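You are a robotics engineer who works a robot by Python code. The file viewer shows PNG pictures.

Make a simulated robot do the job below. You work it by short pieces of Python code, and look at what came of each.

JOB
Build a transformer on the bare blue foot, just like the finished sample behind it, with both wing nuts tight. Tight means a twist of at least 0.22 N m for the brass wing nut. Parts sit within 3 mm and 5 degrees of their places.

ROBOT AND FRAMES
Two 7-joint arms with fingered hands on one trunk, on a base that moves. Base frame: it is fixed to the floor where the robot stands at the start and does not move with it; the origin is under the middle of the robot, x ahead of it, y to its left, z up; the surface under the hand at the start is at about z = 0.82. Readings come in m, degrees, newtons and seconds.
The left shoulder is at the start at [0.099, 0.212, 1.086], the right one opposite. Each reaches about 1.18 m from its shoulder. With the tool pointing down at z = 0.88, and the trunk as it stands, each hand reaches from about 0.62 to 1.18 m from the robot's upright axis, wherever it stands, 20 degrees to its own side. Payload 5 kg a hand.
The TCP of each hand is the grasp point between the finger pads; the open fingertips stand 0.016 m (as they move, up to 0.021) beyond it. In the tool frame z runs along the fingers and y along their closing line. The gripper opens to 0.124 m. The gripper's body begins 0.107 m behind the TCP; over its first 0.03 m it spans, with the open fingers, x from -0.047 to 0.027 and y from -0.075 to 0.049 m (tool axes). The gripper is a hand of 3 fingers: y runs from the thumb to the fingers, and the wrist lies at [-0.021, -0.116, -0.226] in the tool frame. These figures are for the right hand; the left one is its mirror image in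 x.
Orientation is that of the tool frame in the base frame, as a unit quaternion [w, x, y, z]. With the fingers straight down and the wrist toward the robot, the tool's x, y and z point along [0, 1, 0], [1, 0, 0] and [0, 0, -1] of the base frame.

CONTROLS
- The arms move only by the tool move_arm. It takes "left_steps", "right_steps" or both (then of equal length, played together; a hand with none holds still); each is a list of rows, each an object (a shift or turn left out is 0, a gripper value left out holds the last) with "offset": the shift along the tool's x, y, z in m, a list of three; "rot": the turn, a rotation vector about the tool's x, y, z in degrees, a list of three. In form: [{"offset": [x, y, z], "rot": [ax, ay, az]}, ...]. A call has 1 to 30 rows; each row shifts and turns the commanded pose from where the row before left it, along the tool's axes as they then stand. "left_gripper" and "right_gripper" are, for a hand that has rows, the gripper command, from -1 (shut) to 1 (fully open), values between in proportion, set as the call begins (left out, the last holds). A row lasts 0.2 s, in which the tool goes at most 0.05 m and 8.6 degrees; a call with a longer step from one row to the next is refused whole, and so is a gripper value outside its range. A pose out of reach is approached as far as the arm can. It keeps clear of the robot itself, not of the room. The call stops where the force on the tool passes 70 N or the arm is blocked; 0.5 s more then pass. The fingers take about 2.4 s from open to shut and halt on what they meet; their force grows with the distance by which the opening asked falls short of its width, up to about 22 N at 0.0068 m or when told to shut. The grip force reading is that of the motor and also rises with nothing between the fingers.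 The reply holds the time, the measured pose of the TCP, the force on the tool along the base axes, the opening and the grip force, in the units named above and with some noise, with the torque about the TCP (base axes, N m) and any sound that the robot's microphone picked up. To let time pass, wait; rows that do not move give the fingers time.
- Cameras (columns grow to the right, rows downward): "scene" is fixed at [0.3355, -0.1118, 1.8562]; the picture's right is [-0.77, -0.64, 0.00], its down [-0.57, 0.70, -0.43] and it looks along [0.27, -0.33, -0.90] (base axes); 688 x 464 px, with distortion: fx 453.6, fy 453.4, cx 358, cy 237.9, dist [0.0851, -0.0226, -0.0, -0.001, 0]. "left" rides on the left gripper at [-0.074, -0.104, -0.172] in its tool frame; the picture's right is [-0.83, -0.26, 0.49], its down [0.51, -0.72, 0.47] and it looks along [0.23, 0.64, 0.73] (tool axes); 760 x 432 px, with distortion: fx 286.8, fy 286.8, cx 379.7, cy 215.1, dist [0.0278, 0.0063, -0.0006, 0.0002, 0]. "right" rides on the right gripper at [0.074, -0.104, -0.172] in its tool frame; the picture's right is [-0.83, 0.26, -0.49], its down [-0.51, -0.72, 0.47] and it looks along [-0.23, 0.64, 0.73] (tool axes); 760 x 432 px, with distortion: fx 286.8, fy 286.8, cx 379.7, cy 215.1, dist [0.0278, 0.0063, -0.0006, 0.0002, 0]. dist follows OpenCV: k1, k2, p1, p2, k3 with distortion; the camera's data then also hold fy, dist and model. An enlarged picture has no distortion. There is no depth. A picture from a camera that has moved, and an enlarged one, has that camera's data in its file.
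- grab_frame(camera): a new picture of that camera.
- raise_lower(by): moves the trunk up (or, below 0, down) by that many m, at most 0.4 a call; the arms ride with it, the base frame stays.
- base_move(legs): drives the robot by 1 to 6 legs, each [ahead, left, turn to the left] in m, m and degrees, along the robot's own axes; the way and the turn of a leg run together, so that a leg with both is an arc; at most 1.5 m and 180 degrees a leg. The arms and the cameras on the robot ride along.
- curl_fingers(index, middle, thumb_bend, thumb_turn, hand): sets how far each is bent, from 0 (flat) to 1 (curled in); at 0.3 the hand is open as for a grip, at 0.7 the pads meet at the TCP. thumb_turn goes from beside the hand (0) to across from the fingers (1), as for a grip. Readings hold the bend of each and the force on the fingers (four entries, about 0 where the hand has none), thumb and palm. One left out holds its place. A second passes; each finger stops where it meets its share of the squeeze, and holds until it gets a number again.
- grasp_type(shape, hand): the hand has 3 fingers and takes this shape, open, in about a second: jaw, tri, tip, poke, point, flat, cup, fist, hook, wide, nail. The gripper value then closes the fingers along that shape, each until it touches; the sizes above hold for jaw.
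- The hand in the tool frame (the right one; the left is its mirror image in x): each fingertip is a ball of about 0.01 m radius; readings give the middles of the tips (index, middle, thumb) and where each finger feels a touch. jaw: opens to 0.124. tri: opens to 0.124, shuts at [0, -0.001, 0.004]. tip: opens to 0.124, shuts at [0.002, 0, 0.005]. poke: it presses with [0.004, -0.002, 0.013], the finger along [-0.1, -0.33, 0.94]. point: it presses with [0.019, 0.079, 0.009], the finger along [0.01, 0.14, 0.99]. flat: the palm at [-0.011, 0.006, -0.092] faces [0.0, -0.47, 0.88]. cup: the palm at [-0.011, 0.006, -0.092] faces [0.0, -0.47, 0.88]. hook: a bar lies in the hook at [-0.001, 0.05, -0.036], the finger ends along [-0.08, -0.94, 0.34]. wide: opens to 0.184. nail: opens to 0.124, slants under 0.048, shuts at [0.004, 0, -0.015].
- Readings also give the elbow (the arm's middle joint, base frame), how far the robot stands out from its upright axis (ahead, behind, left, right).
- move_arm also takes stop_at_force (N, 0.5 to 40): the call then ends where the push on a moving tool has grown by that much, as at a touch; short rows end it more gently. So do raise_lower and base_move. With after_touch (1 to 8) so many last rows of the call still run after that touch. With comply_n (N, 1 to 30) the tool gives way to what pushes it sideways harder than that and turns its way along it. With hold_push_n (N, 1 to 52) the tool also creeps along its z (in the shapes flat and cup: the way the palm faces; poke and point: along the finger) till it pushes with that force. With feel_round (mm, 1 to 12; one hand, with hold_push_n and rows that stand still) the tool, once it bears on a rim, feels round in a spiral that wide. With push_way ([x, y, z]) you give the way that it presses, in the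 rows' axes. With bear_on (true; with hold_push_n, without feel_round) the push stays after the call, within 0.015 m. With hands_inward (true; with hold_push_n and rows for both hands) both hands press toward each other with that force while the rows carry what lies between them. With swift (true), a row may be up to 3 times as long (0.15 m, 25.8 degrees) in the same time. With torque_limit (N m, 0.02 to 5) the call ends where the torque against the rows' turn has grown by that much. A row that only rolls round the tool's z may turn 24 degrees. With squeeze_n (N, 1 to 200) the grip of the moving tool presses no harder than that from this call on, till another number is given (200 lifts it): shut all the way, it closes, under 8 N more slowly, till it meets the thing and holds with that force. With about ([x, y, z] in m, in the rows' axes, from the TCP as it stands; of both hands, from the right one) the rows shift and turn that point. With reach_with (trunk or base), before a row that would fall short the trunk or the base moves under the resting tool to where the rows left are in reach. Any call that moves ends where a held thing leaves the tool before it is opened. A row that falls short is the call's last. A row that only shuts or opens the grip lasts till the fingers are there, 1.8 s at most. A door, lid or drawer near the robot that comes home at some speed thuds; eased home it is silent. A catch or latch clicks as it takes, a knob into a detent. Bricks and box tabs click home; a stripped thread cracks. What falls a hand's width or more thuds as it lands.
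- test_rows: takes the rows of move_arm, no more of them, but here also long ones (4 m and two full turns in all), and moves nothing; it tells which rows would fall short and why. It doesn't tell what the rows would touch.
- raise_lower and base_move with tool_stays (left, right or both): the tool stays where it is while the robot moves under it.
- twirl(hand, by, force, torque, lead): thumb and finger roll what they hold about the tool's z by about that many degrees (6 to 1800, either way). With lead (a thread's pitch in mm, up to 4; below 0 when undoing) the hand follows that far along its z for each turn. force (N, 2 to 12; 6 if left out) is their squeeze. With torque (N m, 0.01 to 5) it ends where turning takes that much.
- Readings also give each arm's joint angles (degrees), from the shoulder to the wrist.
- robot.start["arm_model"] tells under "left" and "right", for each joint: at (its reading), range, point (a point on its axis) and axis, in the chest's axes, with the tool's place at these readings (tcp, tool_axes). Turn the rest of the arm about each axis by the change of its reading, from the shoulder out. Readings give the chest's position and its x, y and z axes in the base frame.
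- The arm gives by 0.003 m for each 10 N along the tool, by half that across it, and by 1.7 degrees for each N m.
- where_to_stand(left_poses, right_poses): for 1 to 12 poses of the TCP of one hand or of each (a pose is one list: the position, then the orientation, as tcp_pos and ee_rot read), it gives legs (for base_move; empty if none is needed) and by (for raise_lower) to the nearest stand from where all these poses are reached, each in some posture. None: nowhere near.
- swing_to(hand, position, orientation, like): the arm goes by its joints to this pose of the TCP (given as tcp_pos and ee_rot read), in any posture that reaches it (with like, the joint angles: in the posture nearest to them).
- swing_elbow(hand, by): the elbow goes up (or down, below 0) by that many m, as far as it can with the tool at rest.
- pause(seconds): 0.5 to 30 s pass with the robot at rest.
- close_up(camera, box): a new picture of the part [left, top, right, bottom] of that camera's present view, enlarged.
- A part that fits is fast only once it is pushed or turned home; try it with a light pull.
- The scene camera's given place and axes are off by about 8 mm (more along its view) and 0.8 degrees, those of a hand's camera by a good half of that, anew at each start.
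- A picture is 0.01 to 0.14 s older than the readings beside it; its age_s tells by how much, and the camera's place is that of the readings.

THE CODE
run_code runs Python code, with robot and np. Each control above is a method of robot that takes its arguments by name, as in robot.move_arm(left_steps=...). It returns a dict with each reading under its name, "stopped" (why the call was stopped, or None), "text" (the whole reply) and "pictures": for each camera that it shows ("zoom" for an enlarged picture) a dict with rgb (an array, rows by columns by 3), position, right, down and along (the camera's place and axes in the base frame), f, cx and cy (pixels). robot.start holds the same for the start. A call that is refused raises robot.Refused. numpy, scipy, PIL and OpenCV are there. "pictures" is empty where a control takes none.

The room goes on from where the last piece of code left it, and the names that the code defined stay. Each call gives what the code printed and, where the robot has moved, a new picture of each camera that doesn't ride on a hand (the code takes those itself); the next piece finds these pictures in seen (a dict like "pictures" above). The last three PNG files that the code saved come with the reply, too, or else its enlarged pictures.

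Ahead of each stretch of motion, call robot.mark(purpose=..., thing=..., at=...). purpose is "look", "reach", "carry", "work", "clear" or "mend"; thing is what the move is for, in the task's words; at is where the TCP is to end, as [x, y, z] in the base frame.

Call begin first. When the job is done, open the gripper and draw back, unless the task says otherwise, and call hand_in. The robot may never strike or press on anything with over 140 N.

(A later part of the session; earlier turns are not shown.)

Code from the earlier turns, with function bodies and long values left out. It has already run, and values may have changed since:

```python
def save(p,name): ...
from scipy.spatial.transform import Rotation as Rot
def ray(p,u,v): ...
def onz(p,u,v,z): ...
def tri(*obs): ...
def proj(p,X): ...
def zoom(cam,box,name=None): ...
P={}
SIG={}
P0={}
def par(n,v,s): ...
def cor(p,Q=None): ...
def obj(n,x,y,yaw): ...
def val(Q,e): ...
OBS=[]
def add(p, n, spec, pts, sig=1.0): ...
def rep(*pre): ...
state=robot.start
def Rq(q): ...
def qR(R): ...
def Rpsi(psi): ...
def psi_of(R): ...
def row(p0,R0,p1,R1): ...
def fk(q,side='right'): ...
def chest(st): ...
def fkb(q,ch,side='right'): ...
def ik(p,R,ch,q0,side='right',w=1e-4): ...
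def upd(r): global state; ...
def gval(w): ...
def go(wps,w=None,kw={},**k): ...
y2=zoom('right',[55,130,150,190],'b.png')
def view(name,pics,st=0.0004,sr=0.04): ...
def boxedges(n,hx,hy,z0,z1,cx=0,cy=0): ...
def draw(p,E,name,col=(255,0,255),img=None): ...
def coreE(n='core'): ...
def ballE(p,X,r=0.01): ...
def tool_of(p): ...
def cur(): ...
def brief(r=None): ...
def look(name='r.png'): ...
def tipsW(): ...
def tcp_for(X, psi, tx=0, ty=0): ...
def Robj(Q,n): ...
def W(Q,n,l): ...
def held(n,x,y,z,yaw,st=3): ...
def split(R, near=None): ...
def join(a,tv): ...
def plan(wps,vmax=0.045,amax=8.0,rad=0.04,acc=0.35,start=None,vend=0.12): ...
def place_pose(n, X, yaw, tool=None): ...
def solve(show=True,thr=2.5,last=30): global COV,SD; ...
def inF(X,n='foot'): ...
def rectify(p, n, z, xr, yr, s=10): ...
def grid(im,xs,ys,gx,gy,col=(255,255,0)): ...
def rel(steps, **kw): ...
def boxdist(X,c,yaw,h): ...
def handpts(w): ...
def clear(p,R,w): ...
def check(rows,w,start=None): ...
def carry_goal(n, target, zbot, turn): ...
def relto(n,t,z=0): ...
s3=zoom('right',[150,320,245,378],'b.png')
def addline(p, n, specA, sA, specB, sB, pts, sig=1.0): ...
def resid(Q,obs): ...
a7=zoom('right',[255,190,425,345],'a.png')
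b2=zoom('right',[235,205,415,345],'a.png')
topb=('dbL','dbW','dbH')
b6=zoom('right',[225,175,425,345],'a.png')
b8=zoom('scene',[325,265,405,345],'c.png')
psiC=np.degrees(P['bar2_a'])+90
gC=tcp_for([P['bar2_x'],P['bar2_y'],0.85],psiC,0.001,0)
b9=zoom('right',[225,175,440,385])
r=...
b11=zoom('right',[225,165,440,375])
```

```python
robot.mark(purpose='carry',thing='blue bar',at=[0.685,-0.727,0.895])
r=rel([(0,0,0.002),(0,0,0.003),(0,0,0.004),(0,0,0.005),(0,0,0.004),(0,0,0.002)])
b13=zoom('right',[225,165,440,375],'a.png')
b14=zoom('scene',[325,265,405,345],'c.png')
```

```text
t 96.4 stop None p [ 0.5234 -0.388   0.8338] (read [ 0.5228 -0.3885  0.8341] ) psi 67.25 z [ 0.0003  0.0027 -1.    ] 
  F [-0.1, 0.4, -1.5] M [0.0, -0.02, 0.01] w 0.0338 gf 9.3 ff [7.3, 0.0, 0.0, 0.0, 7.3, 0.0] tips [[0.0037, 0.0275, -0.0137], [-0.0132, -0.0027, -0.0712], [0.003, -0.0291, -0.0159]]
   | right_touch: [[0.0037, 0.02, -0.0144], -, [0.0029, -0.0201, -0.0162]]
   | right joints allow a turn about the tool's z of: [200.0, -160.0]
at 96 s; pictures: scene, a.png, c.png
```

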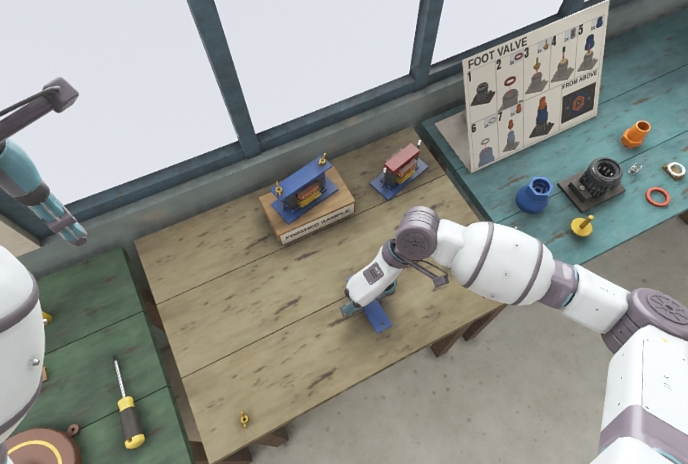

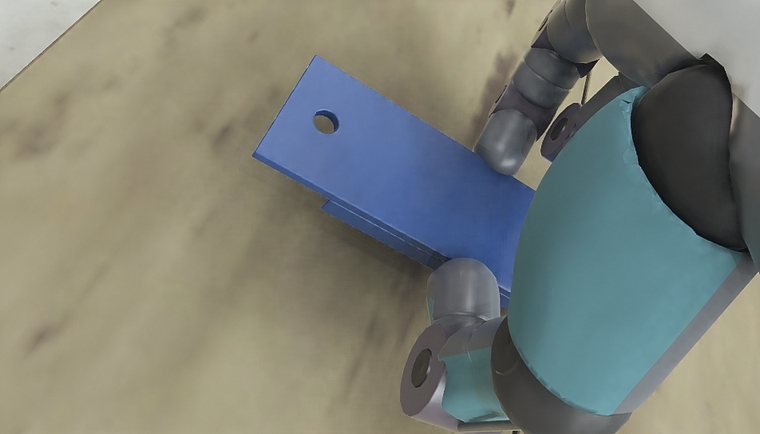

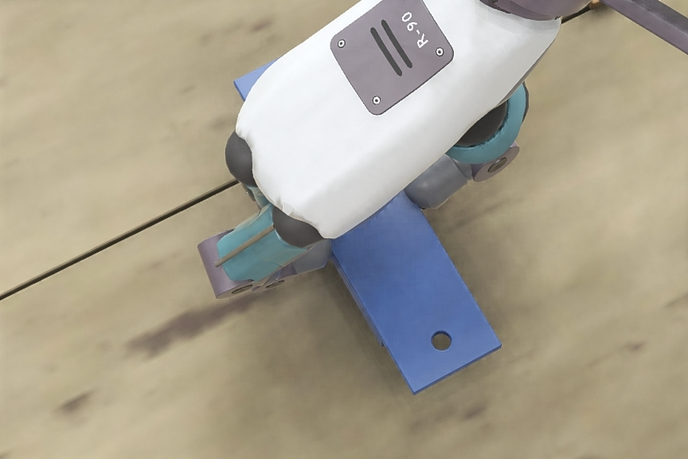

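```python
psiF=np.degrees(P['foot_a'])-90
p0,R0_=cur()
pt=tcp_for([P['foot_x'],P['foot_y'],P['tz']+0.104-0.004],psiF,0.0025,-0.0003);print(pt,psiF)
wps=[(p0+[0.004,-0.015,0.07],60),((0.60,-0.61,0.955),18),(pt+[0,0,0.03],psiF),(pt,psiF)]
print(check(plan(wps,rad=0.05),0.06))
robot.mark(purpose='carry',thing='blue bar',at=list(pt-[0,0,0.025]))
r=go(wps,rad=0.05,vmax=0.032,amax=6,acc=0.2)
b15=zoom('right',[225,165,440,375],'a.png')
b16=zoom('scene',[358,125,448,205],'c.png')
```

```text
[ 0.6855 -0.728   0.9197] -7.538781054964261
{'box': 0.083, 'smp': 0.088, 'wall': 0.127, 'poster': 0.138}
19 rows
t 100.5 stop None p [ 0.6859 -0.7305  0.9206] (read [ 0.6842 -0.7287  0.9209] ) psi -7.51 z [ 0.0026 -0.0039 -1.    ] 
  F [-0.1, 0.2, -2.2] M [0.01, -0.02, 0.0] w 0.0337 gf 8.7 ff [7.0, 0.1, 0.1, 0.1, 6.9, 0.0] tips [[0.0037, 0.0275, -0.0137], [-0.0132, -0.0027, -0.0712], [0.003, -0.0291, -0.0159]]
   | right_touch: [[0.004, 0.0203, -0.0139], -, [0.003, -0.0201, -0.0153]]
   | right joints allow a turn about the tool's z of: [190.0, -100.0]
at 101 s; pictures: scene, a.png, c.png
```

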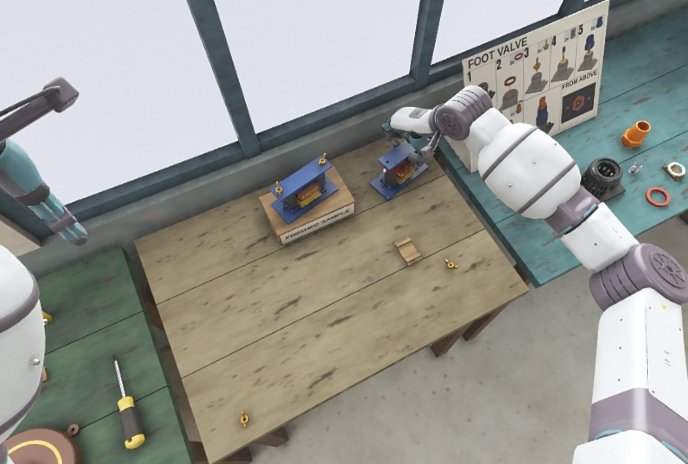

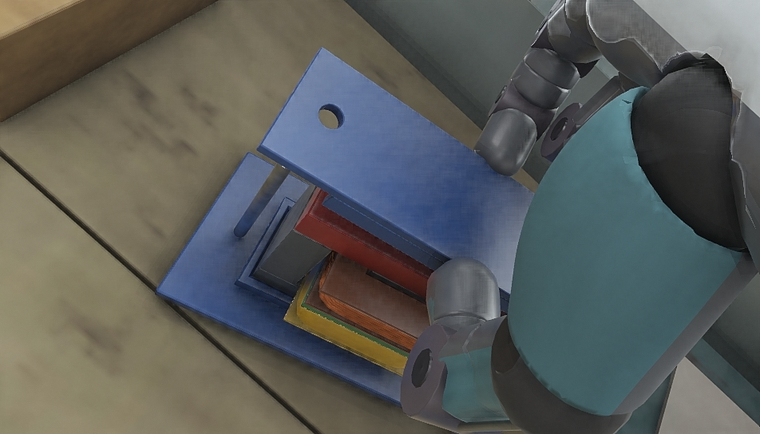

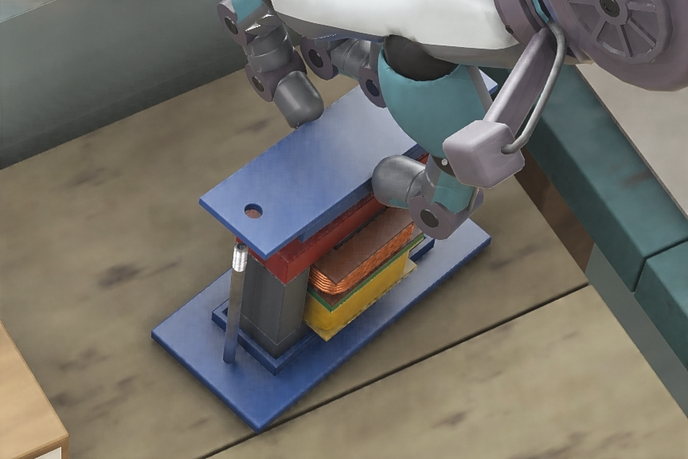

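```python
b17=zoom('right',[260,180,390,290],'a.png')
b18=zoom('scene',[378,130,432,175],'b.png')
b19=zoom('right',[255,225,385,335],'c.png')
```

```text
at 101 s; pictures: a.png, b.png, c.png
```

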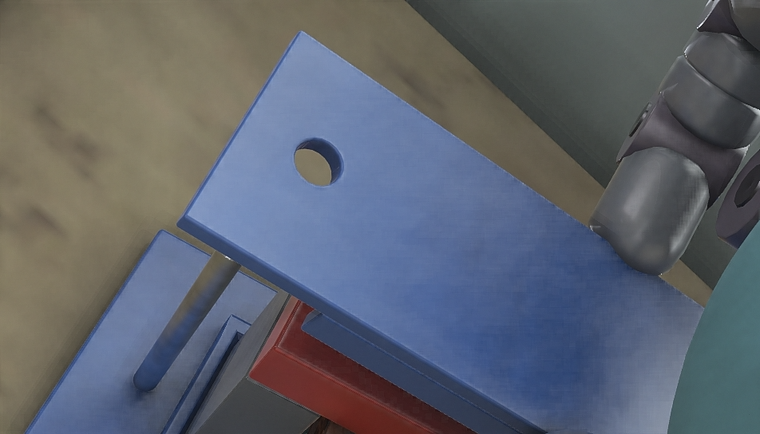

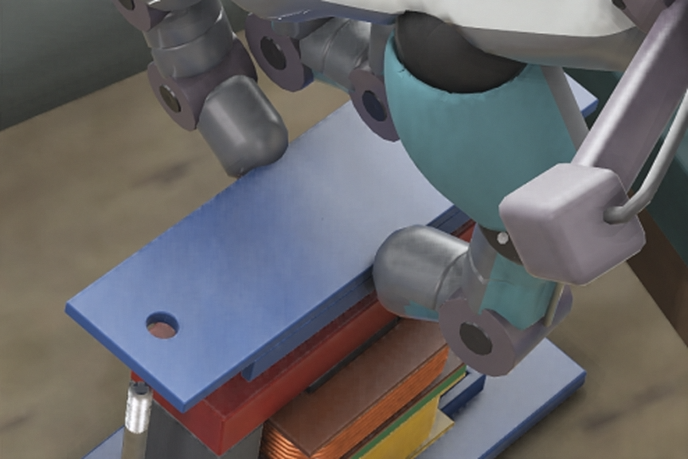

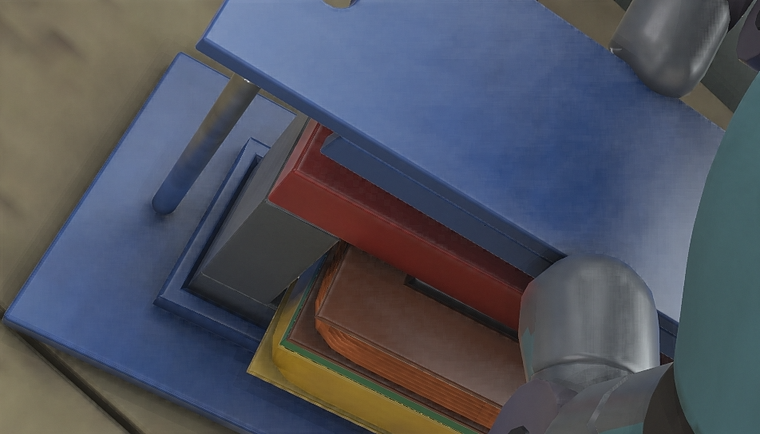

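```python
view('v18',[b15,b17,b19],0.001,0.06)
add(b19,'foot',('dfL','dfW','dfT'),[(181,52),(2,315)])
add(b19,'foot',('dpL','dpW','dpH'),[(249,138),(159,297)])
add(b19,'rs',('drL','drW','drH'),[(290,166)])
add(b19,'rs',('drL','drW',0),[(269,201)])
add(b17,'foot',('dfL','dfW','dfT'),[(162,229)])
add(b17,'foot',('dpL','dpW','dpH'),[(232,315)])
held('hB',0.685,-0.727,0.924,82.4,8)
add(b17,'hB',topb,[(302,30),(184,215)])
add(b17,'hB',('dbL','dbW','dbH-dbT'),[(177,224)])
add(b17,'hB',('dsX',0,'dbH'),[(319,161)])
add(b17,'hB',('dlL','dbW',0),[(302,328)],1.5)
addline(b17,'hB',topb,(1,-1),topb,(-1,-1),[(703,306),(590,226)])
addline(b19,'hB',topb,(1,1),topb,(-1,1),[(566,255),(678,322)],1.5)
add(b18,'hB',topb,[(66,304),(183,405),(598,99)])
add(b18,'hB',('dsX',0,'dbH'),[(162,325)])
addline(b18,'hB',topb,(1,-1),topb,(-1,-1),[(351,100)])
addline(b18,'hB',topb,(1,1),topb,(-1,1),[(454,205)])
add(b18,'foot',('dfL','dfW','dfT'),[(585,370)])
solve(last=24);rep('v18','hB','db','ds');relto('hB','foot',0.009)
for sx in (1,-1): print('hole',inF(W(P,'hB',(sx*P['dsX'],0,P['dbH']-P['dbT']))))
draw(b18,boxedges('hB',P['dbL'],P['dbW'],P['dbH']-P['dbT'],P['dbH']),'b.png');
# hole and stud diameters
c=cor(b2);zt=P['tz']+P['dbH'];print('hole d',np.linalg.norm(onz(c,253,171,zt)-onz(c,287,171,zt)))
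c=cor(a7);zt=P['tz']+P['dsH']-0.003;print('stud d',np.linalg.norm(onz(c,268,114,zt)-onz(c,292,129,zt)))
```

```text
rms 0.7692665841744367 last 1.112923228576877
 off right foot ('dfL', 'dfW', 'dfT') [  2. 315.] [1.1603 2.29  ]
 off right rs ('drL', 'drW', 'drH') [290. 166.] [3.2943 4.1055]
v18_t0=-0.5(0.4) v18_r0=0.02(0.06) v18_t1=0.5(0.4) v18_r1=-0.00(0.05) v18_t2=0.1(0.5) v18_r2=0.05(0.05)
hB_x=684.5(0.5) hB_y=-726.9(0.5) hB_a=83.23(0.13) hB_z=104.6(0.5) hB_r0=6.11(0.20) hB_r1=-1.14(0.43)
dbL=74.7(0.1) dbW=19.7(0.1) dbH=11.1(0.2) dbrX=29.9(0.1) dbrY=30.0(0.0) dbrH=19.1(0.3) dbrhX=17.6(0.1) dbrhY=17.6(0.1) dbT=3.3(0.2)
dsX=61.9(0.1) dsH=98.1(0.5) dsbH=92.1(0.6)
hB in foot [ -2.5023   0.8865 113.5822] yaw 0.7688248049374593 lean [-6.1959  0.3236]
hole [ 59.1667   1.7292 119.0668]
hole [-63.9092   0.03   105.6883]
hole d 0.008348358421229338
stud d 0.006483847531477737
at 101 s; pictures: b.png
```

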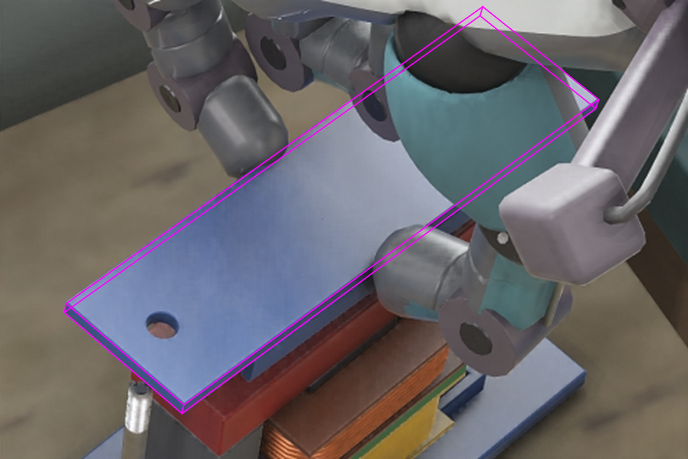

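```python
pt,Rt=place_pose('hB',W(P,'foot',(0,0,P['dsH']+0.0045-(P['dbH']-P['dbT']))),P['foot_a']);print(pt,split(Rt),cur()[0],split(cur()[1]))
a_,t_=split(Rt);Rt=join(a_,[t_[0]-0.6,t_[1]*0.5])
robot.mark(purpose='carry',thing='blue bar',at=list(pt-[0,0,0.016]))
r=go([(pt,Rt)],vmax=0.004,amax=2.2,acc=0.6,vend=0.5)
c1=zoom('right',[255,185,415,335],'a.png')
c2=zoom('scene',[375,130,435,185],'b.png')
```

```text
[ 0.6869 -0.7295  0.9112] (np.float64(-8.270774837374871), array([-6.3202,  1.0738])) [ 0.6859 -0.7305  0.9206] (np.float64(-7.512002849617271), array([-0.2221, -0.147 ]))
4 rows
t 101.8 stop None p [ 0.6861 -0.7264  0.9121] (read [ 0.6848 -0.7288  0.9123] ) psi -8.26 z [-0.0138 -0.1198 -0.9927] 
  F [0.2, 0.2, -1.7] M [-0.05, 0.01, 0.02] w 0.0337 gf 9.0 ff [7.0, 0.0, 0.1, 0.0, 6.9, 0.0] tips [[0.0037, 0.0275, -0.0137], [-0.0132, -0.0027, -0.0712], [0.003, -0.0291, -0.0159]]
   | right_touch: [[0.0036, 0.0189, -0.0141], -, [0.003, -0.02, -0.0141]]
   | right joints allow a turn about the tool's z of: [200.0, -150.0]
at 102 s; pictures: scene, a.png, b.png
```

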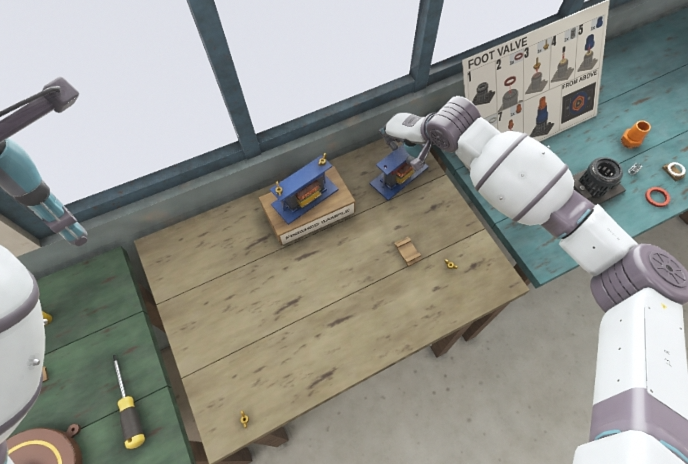

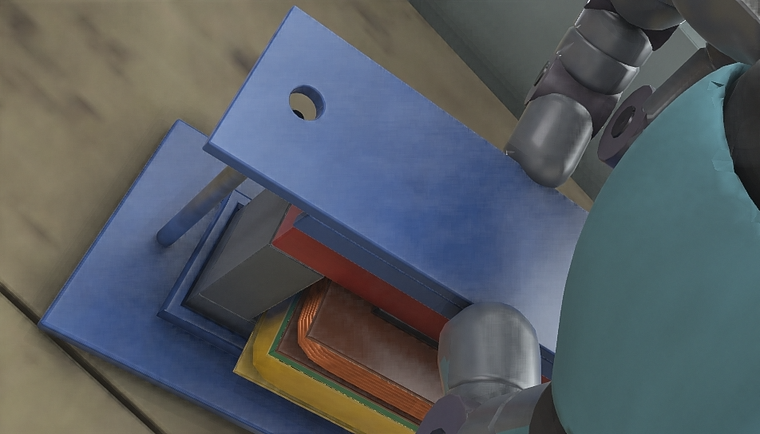

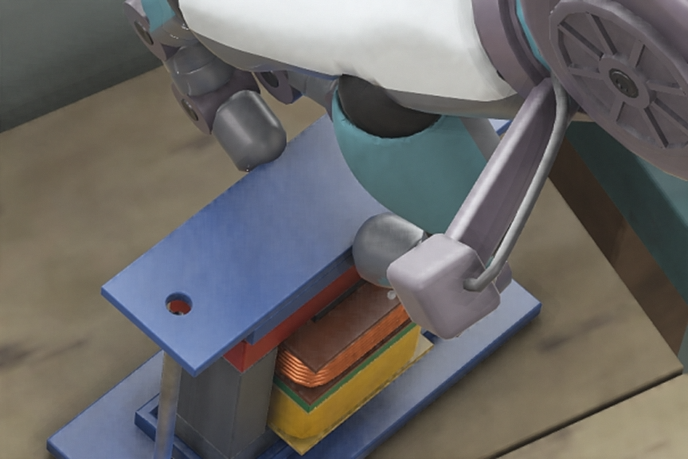

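```python
view('v19',[c1],0.001,0.06)
add(c1,'foot',('dfL','dfW','dfT'),[(179,119),(38,322)])
add(c1,'foot',('dpL','dpW','dpH'),[(235,189),(161,308)])
add(c1,'rs',('drL','drW',0),[(271,244)])
held('hB2',0.685,-0.727,0.915,82.4,8)
add(c1,'hB2',topb,[(296,6),(208,141)])
add(c1,'hB2',('dbL','dbW','dbH-dbT'),[(202,148)])
add(c1,'hB2',('dsX',0,'dbH'),[(308,102)])
add(c1,'hB2',('dlL','dbW',0),[(294,224)],1.5)
addline(c1,'hB2',topb,(1,-1),topb,(-1,-1),[(586,211),(505,153)])
addline(c1,'hB2',topb,(1,1),topb,(-1,1),[(473,303),(553,352)],1.5)
add(c2,'hB2',topb,[(102,287),(194,370)])
add(c2,'hB2',('dsX',0,'dbH'),[(180,304)])
addline(c2,'hB2',topb,(1,-1),topb,(-1,-1),[(327,114)])
addline(c2,'hB2',topb,(1,1),topb,(-1,1),[(350,249)])
add(c2,'foot',('dfL','dfW','dfT'),[(541,304),(46,442)])
solve(last=22);rep('v19','hB2');relto('hB2','foot',0.009)
for sx in (1,-1): print('hole',inF(W(P,'hB2',(sx*P['dsX'],0,P['dbH']-P['dbT']))))
def circ(n,cx,cy,z,r):
    t=np.linspace(0,2*np.pi,33);pts=[W(P,n,(cx+r*np.cos(a),cy+r*np.sin(a),z)) for a in t];return list(zip(pts[:-1],pts[1:]))
c3=zoom('right',[292,198,352,238]);c3['view']='v19'
draw(c3,circ('foot',P['dsX'],0,P['dsH'],0.0025)+circ('hB2',P['dsX'],0,P['dbH'],0.004),'a.png')
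draw(c2,boxedges('hB2',P['dbL'],P['dbW'],P['dbH']-P['dbT'],P['dbH'])+circ('foot',P['dsX'],0,P['dsH'],0.0025),'b.png');
```

```text
rms 0.7705340840722089 last 0.8484967334462195
 off scene foot ('dfL', 'dfW', 'dfT') [585. 370.] [1.1876 2.2399]
 off right foot ('dpL', 'dpW', 'dpH') [161. 308.] [1.957  1.8557]
v19_t0=-0.3(0.4) v19_r0=-0.02(0.06) v19_t1=-1.5(0.4) v19_r1=0.01(0.06) v19_t2=-0.5(0.6) v19_r2=0.02(0.06)
hB2_x=684.5(0.6) hB2_y=-724.6(0.5) hB2_a=81.90(0.30) hB2_z=95.3(0.9) hB2_r0=-0.29(0.51) hB2_r1=-0.11(0.64)
hB2 in foot [  0.7146   1.2577 104.3055] yaw -0.5567479353405034 lean [0.2693 0.148 ]
hole [ 62.5858   0.6527 102.7203]
hole [-61.1687   1.856  103.2989]
at 102 s; pictures: a.png, b.png
```

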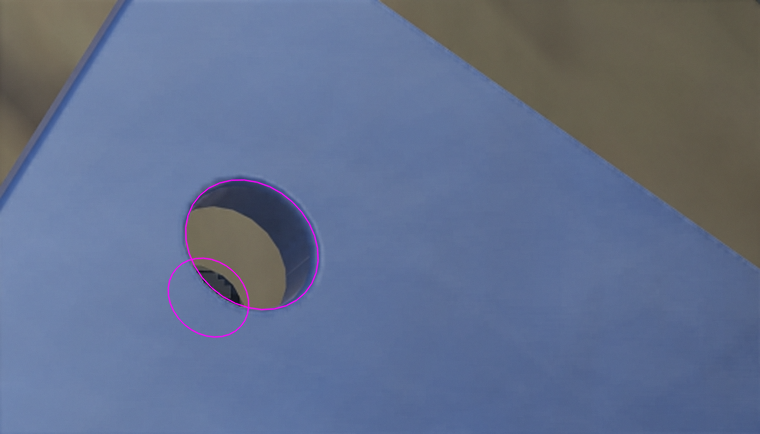

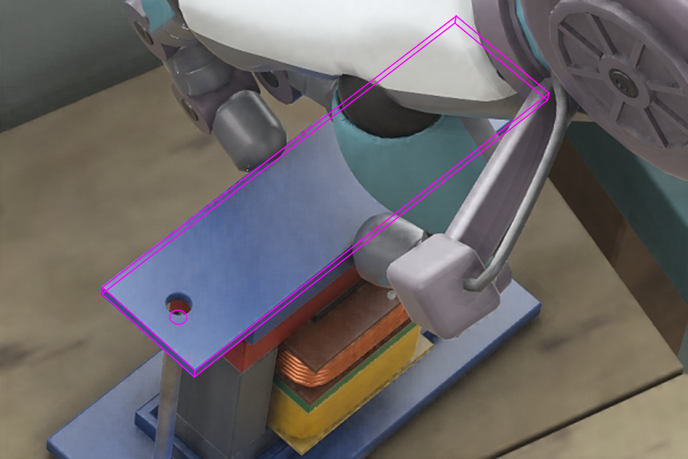

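```python
r=rel([(0.0007,-0.0005,-0.0005,0,0,0.3),(0.0005,-0.0004,-0.001,0,0,0.2),(0,0,-0.002),(0,0,-0.002),(0,0,-0.002),(0,0,-0.0025),(0,0,-0.0025),(0,0,-0.0025),(0,0,-0.002),(0,0,-0.0015)],stop_at_force=3.5)
c4=zoom('right',[255,185,415,335],'a.png')
c5=zoom('scene',[375,130,435,185],'b.png')
```

```text
t 104.0 stop stopped in row 9 (right hand): the force on the tool changed by as much as was asked; the commanded pose now lies on the row's line, as far along as the tool got p [ 0.6867 -0.7298  0.9016] (read [ 0.6855 -0.7294  0.9014] ) psi -7.74 z [-0.0114 -0.1208 -0.9926] 
  F [0.4, 0.3, -2.0] M [0.02, -0.02, 0.02] w 0.0345 gf 8.8 ff [8.2, 0.0, 0.0, 0.1, 8.2, 0.0] tips [[0.0037, 0.0265, -0.0152], [-0.0132, -0.0027, -0.0712], [0.0036, -0.029, -0.016]]
   | right_touch: [[0.004, 0.0197, -0.0142], -, [0.0039, -0.0203, -0.0155]]
   | right joints allow a turn about the tool's z of: [110.0, -120.0]
   | stopped in row 9 (right hand): the force on the tool changed by as much as was asked; the commanded pose now lies on the row's line, as far along as the tool got
at 104 s; pictures: scene, a.png, b.png
```

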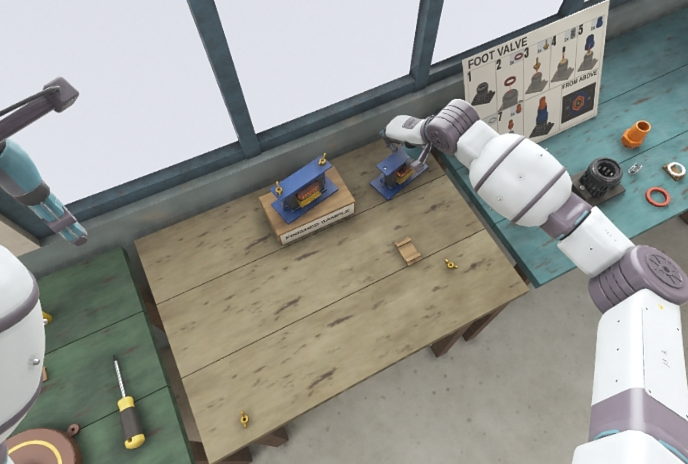

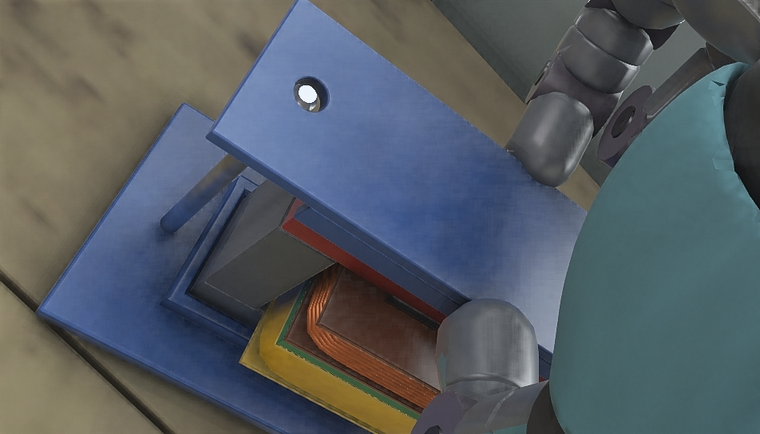

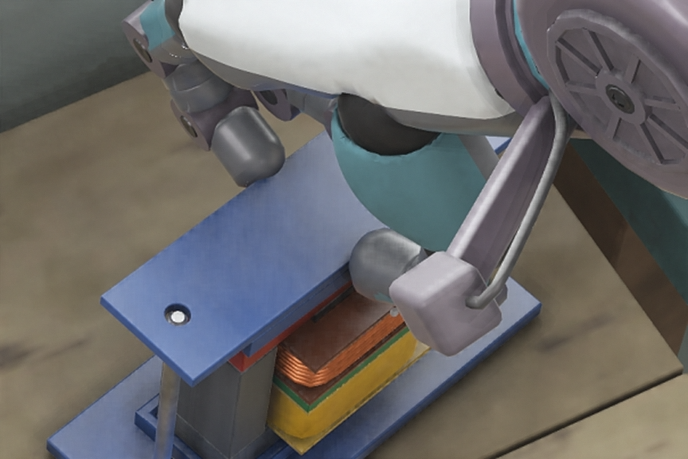

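```python
view('v20',[c4],0.001,0.06)
add(c4,'foot',('dfL','dfW','dfT'),[(184,102),(37,310)])
add(c4,'foot',('dpL','dpW','dpH'),[(240,175),(166,297)])
add(c4,'foot',('dsX',0,'dsH'),[(308,93)])
add(c4,'rs',('drL','drW',0),[(281,226)])
held('hB3',0.685,-0.727,0.905,82.4,8)
add(c4,'hB3',topb,[(212,132)])
add(c4,'hB3',('dbL','dbW','dbH-dbT'),[(206,139)])
add(c4,'hB3',('dsX',0,'dbH'),[(311,94)])
add(c4,'hB3',('dlL','dbW',0),[(295,217)],1.5)
addline(c4,'hB3',topb,(1,-1),topb,(-1,-1),[(587,211),(505,150),(309,0)])
addline(c4,'hB3',topb,(1,-1),topb,(1,1),[(297,0)])
addline(c4,'hB3',topb,(1,1),topb,(-1,1),[(471,299),(553,352)],1.5)
add(c5,'hB3',topb,[(101,296),(193,380)])
add(c5,'hB3',('dsX',0,'dbH'),[(177,314)])
add(c5,'foot',('dsX',0,'dsH'),[(178,317)])
addline(c5,'hB3',topb,(1,-1),topb,(-1,-1),[(326,130)])
addline(c5,'hB3',topb,(1,1),topb,(-1,1),[(349,263)])
solve(last=22);rep('v20','hB3');relto('hB3','foot',0.009)
for sx in (1,-1): print('hole',inF(W(P,'hB3',(sx*P['dsX'],0,P['dbH']-P['dbT']))),'lip',inF(W(P,'hB3',(sx*0.048,0,0))))
c6=zoom('scene',[398,134,428,158],'a.png')
draw(c5,boxedges('hB3',P['dbL'],P['dbW'],P['dbH']-P['dbT'],P['dbH'])+circ('foot',-P['dsX'],0,P['dsH'],0.0025),'b.png');
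```

```text
rms 0.7663669005508895 last 0.6680847482037245
v20_t0=-0.1(0.4) v20_r0=0.00(0.06) v20_t1=-0.3(0.4) v20_r1=0.02(0.05) v20_t2=-0.8(0.5) v20_r2=-0.02(0.06)
hB3_x=686.8(0.7) hB3_y=-725.9(0.5) hB3_a=82.54(0.32) hB3_z=83.0(0.9) hB3_r0=2.51(0.53) hB3_r1=-1.88(0.65)
hB3 in foot [-0.7746 -1.0502 92.0118] yaw 0.09315101872969933 lean [-2.7349  1.5364]
hole [61.0926 -0.9461 93.6181] lip [47.6002 -1.1828 85.3143]
hole [-62.5133  -1.2265  87.7167] lip [-48.2903  -1.4003  80.7362]
at 104 s; pictures: a.png, b.png
```

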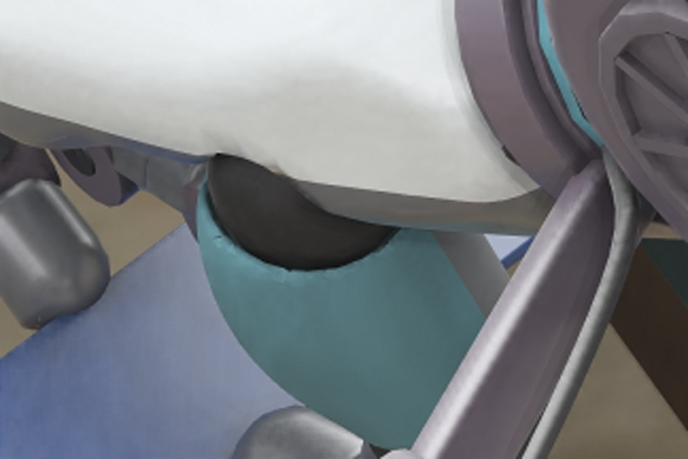

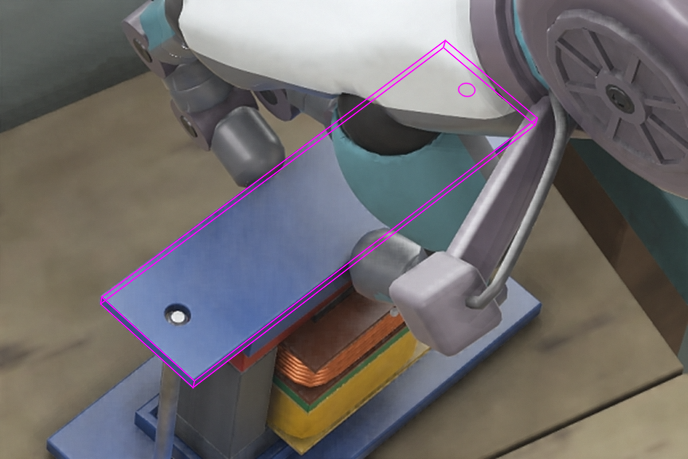

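```python
r=rel([(-0.0009,0.0004,0),(0,0,-0.0015),(0,0,-0.002),(0,0,-0.002),(0,0,-0.0015)],stop_at_force=5)
c7=zoom('right',[255,175,415,335],'a.png')
c8=zoom('scene',[375,130,435,185],'b.png')
```

```text
t 105.4 stop None p [ 0.6874 -0.7288  0.8968] (read [ 0.6861 -0.73    0.8957] ) psi -7.64 z [-0.0135 -0.1222 -0.9924] 
  F [-0.9, 0.8, 0.9] M [-0.01, 0.0, -0.03] w 0.0349 gf 9.1 ff [8.8, 0.0, 0.0, 0.0, 9.1, 0.0] tips [[0.0037, 0.0265, -0.0152], [-0.0132, -0.0027, -0.0712], [0.0045, -0.0283, -0.0177]]
   | right_touch: [[0.0037, 0.0198, -0.0144], -, [0.0046, -0.0194, -0.0158]]
   | right joints allow a turn about the tool's z of: [110.0, -120.0]
at 105 s; pictures: scene, a.png, b.png
```

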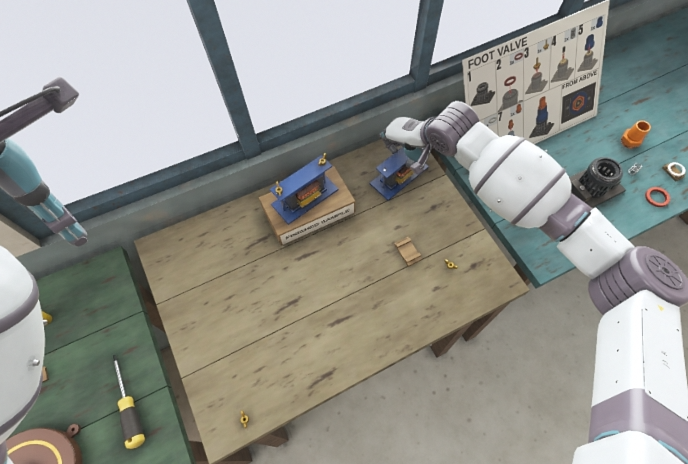

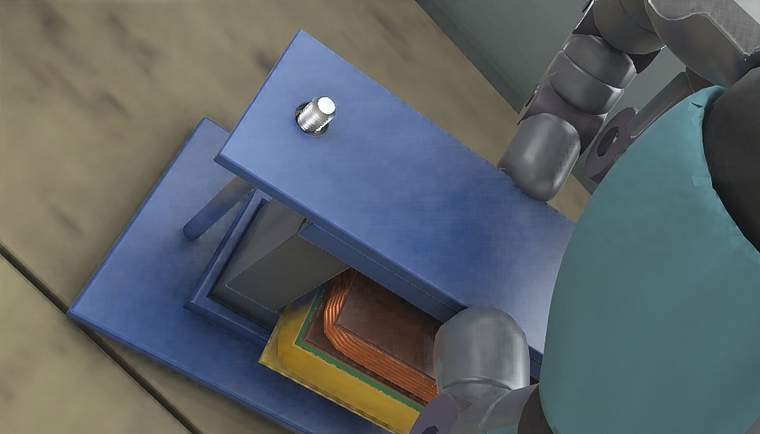

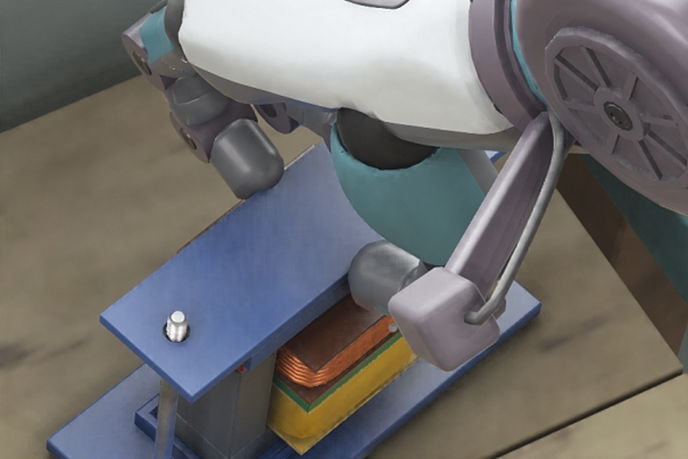

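```python
P['nutA_a']=P0['nutA_a']=np.radians(0);P['nutB_a']=P0['nutB_a']=np.radians(-30)
c=cor(s3);a_=onz(c,188,209,0.839);b_=onz(c,583,179,0.839);print(a_,b_,np.degrees(np.arctan2(*(b_-a_)[[1,0]])))
P['nutA_a']=P0['nutA_a']=np.arctan2(*(b_-a_)[[1,0]])
c=cor(y2);a_=onz(c,212,210,0.839);b_=onz(c,507,144,0.839);print(a_,b_,np.degrees(np.arctan2(*(b_-a_)[[1,0]])))
P['nutB_a']=P0['nutB_a']=np.arctan2(*(b_-a_)[[1,0]])
for n,v in dict(w1=0.013,w2=0.019,w3=0.022,wT=0.002,wH=0.019,wh=0.013).items(): par('d'+n,v,0.005)
add(s3,'nutA',('dw1','dwT','dwH'),[(226,184),(222,229),(553,160),(550,202)],2)
add(s3,'nutA',('dw2','dwT','dwH'),[(153,188),(150,235),(615,157),(614,197)],2)
add(s3,'nutA',('dw3','dwT','dwh'),[(125,208),(116,249),(632,170),(631,207)],2.5)
add(y2,'nutB',('dw1','dwT','dwH'),[(235,194),(248,213),(477,139),(491,157)],2)
add(y2,'nutB',('dw2','dwT','dwH'),[(177,207),(192,228),(525,128),(540,148)],2)
add(y2,'nutB',('dw3','dwT','dwh'),[(169,250),(185,271),(565,177)],2.5)
solve(last=23);rep('nut','dw','dn')
def nutE(n,R=0.009):
    E=circ(n,0,0,0,R)+circ(n,0,0,P['dnH'],R)+circ(n,0,0,P['dnH'],0.004)
    for sx in (1,-1):
        for sy in (1,-1):
            q=[W(P,n,(sx*r,sy*P['dwT'],z)) for r,z in ((0.006,P['dnH']),(P['dw1'],P['dwH']),(P['dw2'],P['dwH']),(P['dw3'],P['dwh']),(0.012,0.004))]
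            E+=list(zip(q[:-1],q[1:]))
    return E
draw(s3,nutE('nutA'),'a.png');draw(y2,nutE('nutB'),'b.png');
```

```text
[ 0.4156 -0.5961  0.839 ] [ 0.4423 -0.5942  0.839 ] 4.024505837053541
[ 0.5527 -0.026   0.839 ] [ 0.5755 -0.04    0.839 ] -31.455449589097846
rms 0.892305398044489 last 2.4724157925195867
 off right nutB ('dw2', 'dwT', 'dwH') [177. 207.] [7.158  8.0686]
 off right nutB ('dw3', 'dwT', 'dwh') [169. 250.] [5.252  8.1907]
 off right nutB ('dw3', 'dwT', 'dwh') [565. 177.] [-4.4018 -4.7989]
nutA_x=429.0(0.4) nutA_y=-595.1(0.5) nutA_a=4.02(0.20) nutB_x=564.5(0.7) nutB_y=-32.8(0.7) nutB_a=-32.53(0.41)
dw1=11.1(0.1) dw2=15.7(0.1) dw3=17.9(0.1) dwT=1.5(0.0) dwH=18.9(0.4) dwh=11.4(0.5)
dnH=10.0(0.3)
at 105 s; pictures: a.png, b.png
```

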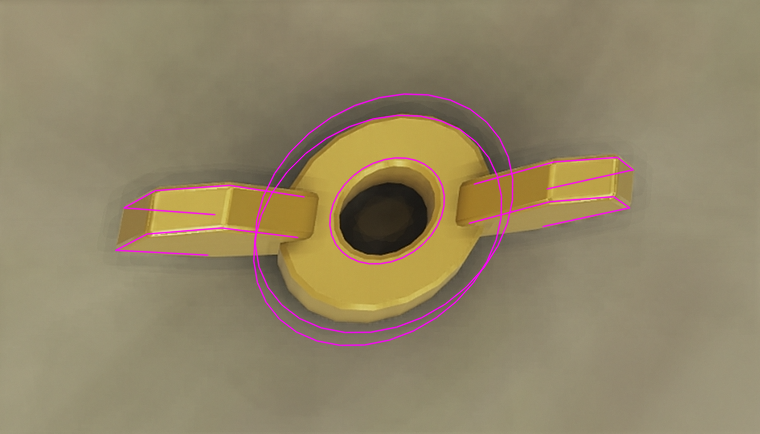

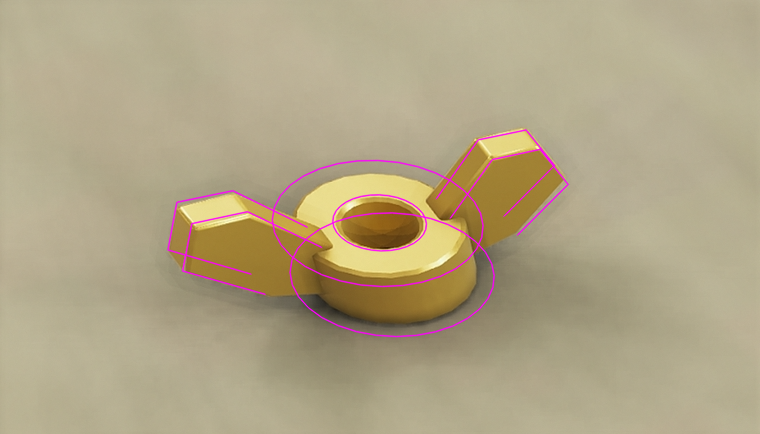

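```python
OBS[:]=[o for o in OBS if not (o['p'] is y2 and o['spec'][0] in('dw3',) ) and not (o['p'] is y2 and tuple(o['uv'])==(177,207))]
solve(show=False);rep('nut')
psiN=np.degrees(P['nutA_a'])+90;gN=tcp_for([P['nutA_x'],P['nutA_y'],0.8157],psiN,0.0038,-0.0005);print(gN,psiN)
p0,R0_=cur()
wps=[(p0+[0,0,0.05],-5),(gN+[0.04,-0.01,0.10],psiN-15),(gN+[0,0,0.034],psiN)]
rows=plan(wps,rad=0.04,vmax=0.045);print(len(rows),check(rows,0.06),robot.test_rows(right_steps=rows)['text'][:200])
robot.mark(purpose='clear',thing='blue bar',at=list(p0+[0,0,0.05]))
r=upd(robot.move_arm(right_steps=[{}],right_gripper=gval(0.047)));brief(r)
robot.mark(purpose='reach',thing='first wing nut',at=list(gN))
r=go(wps,rad=0.04,vmax=0.045)
d1=zoom('right',[300,215,420,345],'a.png')
d2=zoom('scene',[362,135,440,205],'c.png')
d3=zoom('scene',[415,230,485,285],'b.png')
```

```text
nutA_x=429.0(0.4) nutA_y=-595.1(0.5) nutA_a=4.02(0.20) nutB_x=564.5(0.7) nutB_y=-32.8(0.7) nutB_a=-31.34(0.42)
[ 0.4327 -0.5943  0.8157] 94.0192973263007
16 {'box': 0.115, 'smp': 0.12, 'wall': 0.126, 'poster': 0.145} every row is in reach
right fingertips at the last pose, as now bent (base frame): [[0.425, -0.567, 0.862], [0.444, -0.596, 0.918], [0.429, -0.622, 0.864]]
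t 106.8 stop None p [ 0.6859 -0.7281  0.8952] (read [ 0.6845 -0.7288  0.8942] ) psi -7.82 z [-0.0139 -0.119  -0.9928] 
  F [0.6, -0.3, 0.7] M [-0.03, 0.01, -0.02] w 0.0479 gf 0.2 ff [0.0, 0.0, 0.0, 0.0, 0.1, 0.1] tips [[0.0041, 0.0332, -0.0139], [-0.0141, -0.0034, -0.0578], [0.0029, -0.0353, -0.016]]
   | right_mean force: [-0.13, 0.09, 0.67]
   | right joints allow a turn about the tool's z of: [110.0, -120.0]
16 rows
t 110.4 stop None p [ 0.4326 -0.595   0.8478] (read [ 0.4341 -0.5952  0.8478] ) psi 94.03 z [ 0.0088  0.0001 -1.    ] 
  F [-0.7, -0.4, -1.0] M [0.01, 0.01, 0.02] w 0.0479 gf 0.0 ff [0.0, 0.1, 0.0, 0.0, 0.1, 0.1] tips [[0.0041, 0.0332, -0.0139], [-0.0134, -0.0038, -0.057], [0.0029, -0.0353, -0.016]]
   | right joints allow a turn about the tool's z of: [360.0, -100.0]
at 110 s; pictures: scene, a.png, c.png, b.png
```

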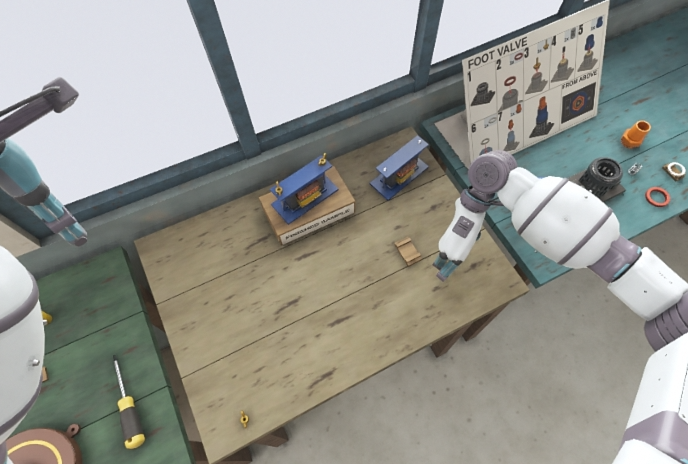

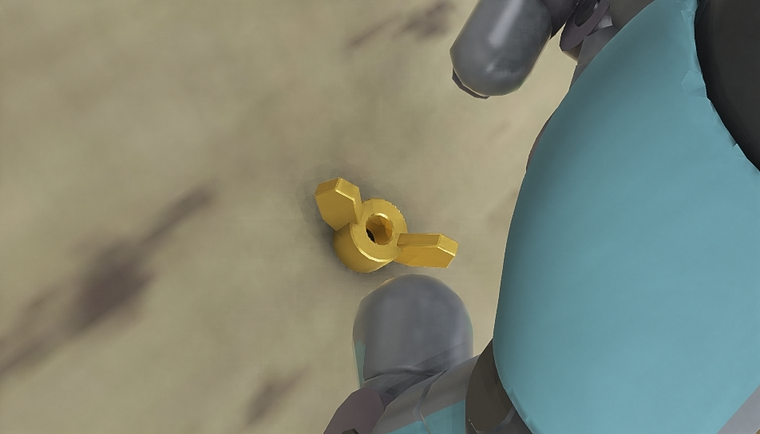

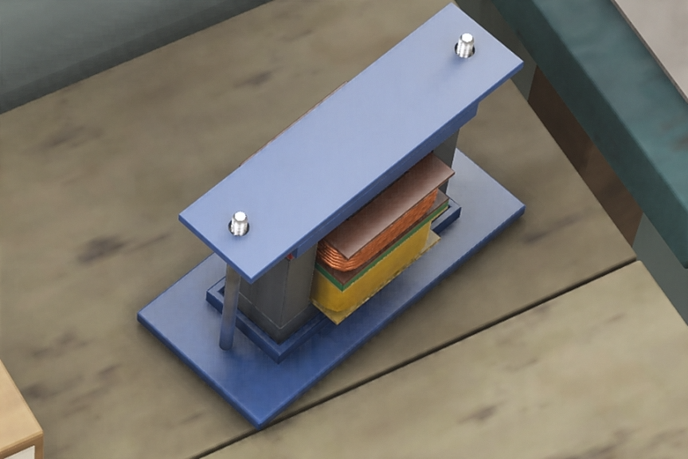

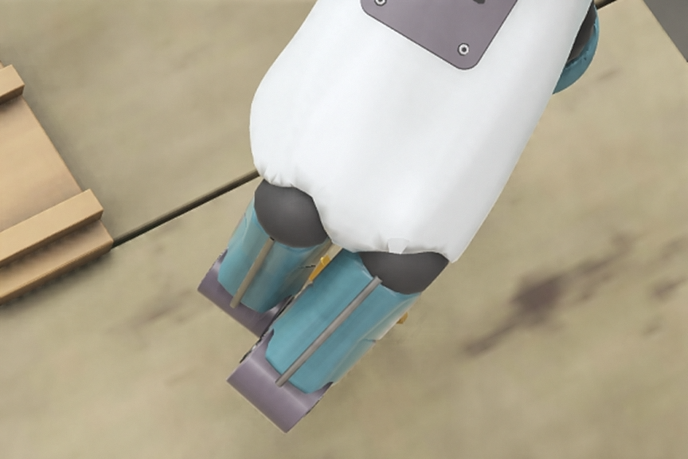

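```python
view('v21',[d1],0.001,0.06)
add(d1,'nutA',(0,0,'dnH'),[(379,229)],1.5)
add(d1,'nutA',('dw2','dwT','dwH'),[(319,185),(326,177),(456,240),(453,253)],3)
obj('Bs',P['foot_x'],P['foot_y'],82.4);par('Bs_z',0.079,0.003);P0['Bs_x']=P['foot_x'];P0['Bs_y']=P['foot_y'];SIG['Bs_x']=SIG['Bs_y']=0.001;par('Bs_r0',0,0.02);par('Bs_r1',0,0.02)
add(d2,'Bs',topb,[(179,215),(451,2),(523,62),(250,279)])
add(d2,'Bs',('dsX',0,'dbH'),[(239,227),(465,48)],1.5)
solve(last=11);rep('v21','nutA','Bs');relto('Bs','foot',P['dbH'])
def true_tool(p):
    # tool pose at a fitted view, with that view's correction
    pt,Rt=tool_of(p);v=p['view'];dR=Rot.from_rotvec([P[f'{v}_r{i}'] for i in range(3)])
    c=np.array(p['position'])
    return c+np.array([P[f'{v}_t{i}'] for i in range(3)])+dR.apply(pt-c),dR*Rt
ptv,Rtv=true_tool(d1);p0,R0_=cur();print(ptv,p0,state['right_tcp_pos'])
draw(d1,nutE('nutA',0.0075)+sum([ballE(d1,x) for x in tipsW()+ptv-p0],[]),'a.png')
psiN=np.degrees(P['nutA_a'])+90;gN=tcp_for([P['nutA_x'],P['nutA_y'],0.8215],psiN,0.0038,-0.0007)+(p0-ptv);print(gN)
robot.mark(purpose='reach',thing='first wing nut',at=list(gN))
r=go([(gN+[0,0,0.012],psiN),(gN,psiN)],vmax=0.009,rad=0.005,w=0.027)
d4=zoom('right',[320,200,420,320]);draw(d4,nutE('nutA',0.0075)+sum([ballE(d4,x) for x in tipsW()],[]),'b.png');
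```

```text
rms 0.7785581036728889 last 1.3758523852851525
 off right nutA ('dw2', 'dwT', 'dwH') [319. 185.] [4.4403 0.5849]
 off right nutA ('dw2', 'dwT', 'dwH') [326. 177.] [2.107  3.2516]
v21_t0=1.3(0.6) v21_r0=0.02(0.06) v21_t1=1.1(0.7) v21_r1=-0.01(0.06) v21_t2=0.6(0.9) v21_r2=-0.00(0.06)
nutA_x=428.9(0.4) nutA_y=-595.5(0.4) nutA_a=4.01(0.20)
Bs_x=685.5(0.5) Bs_y=-725.7(0.8) Bs_a=82.27(0.19) Bs_z=80.0(1.3) Bs_r0=-0.37(0.31) Bs_r1=-0.07(0.74)
Bs in foot [ 0.07    0.1867 91.1382] yaw -0.19910829479829317 lean [0.3535 0.1134]
[ 0.434  -0.5938  0.8485] [ 0.4326 -0.595   0.8478] [0.4341, -0.5952, 0.8478]
[ 0.4313 -0.5957  0.8208]
6 rows
t 111.9 stop None p [ 0.4313 -0.5944  0.8217] (read [ 0.4306 -0.5966  0.822 ] ) psi 93.94 z [-0.0036  0.0025 -1.    ] 
  F [0.4, 0.1, 0.7] M [0.02, -0.04, 0.03] w 0.0269 gf 0.1 ff [0.0, 0.1, 0.0, 0.0, 0.1, 0.1] tips [[0.0049, 0.0222, -0.0155], [-0.0134, -0.0038, -0.057], [0.0033, -0.025, -0.0165]]
   | right joints allow a turn about the tool's z of: [360.0, -100.0]
at 112 s; pictures: scene, a.png, b.png
```

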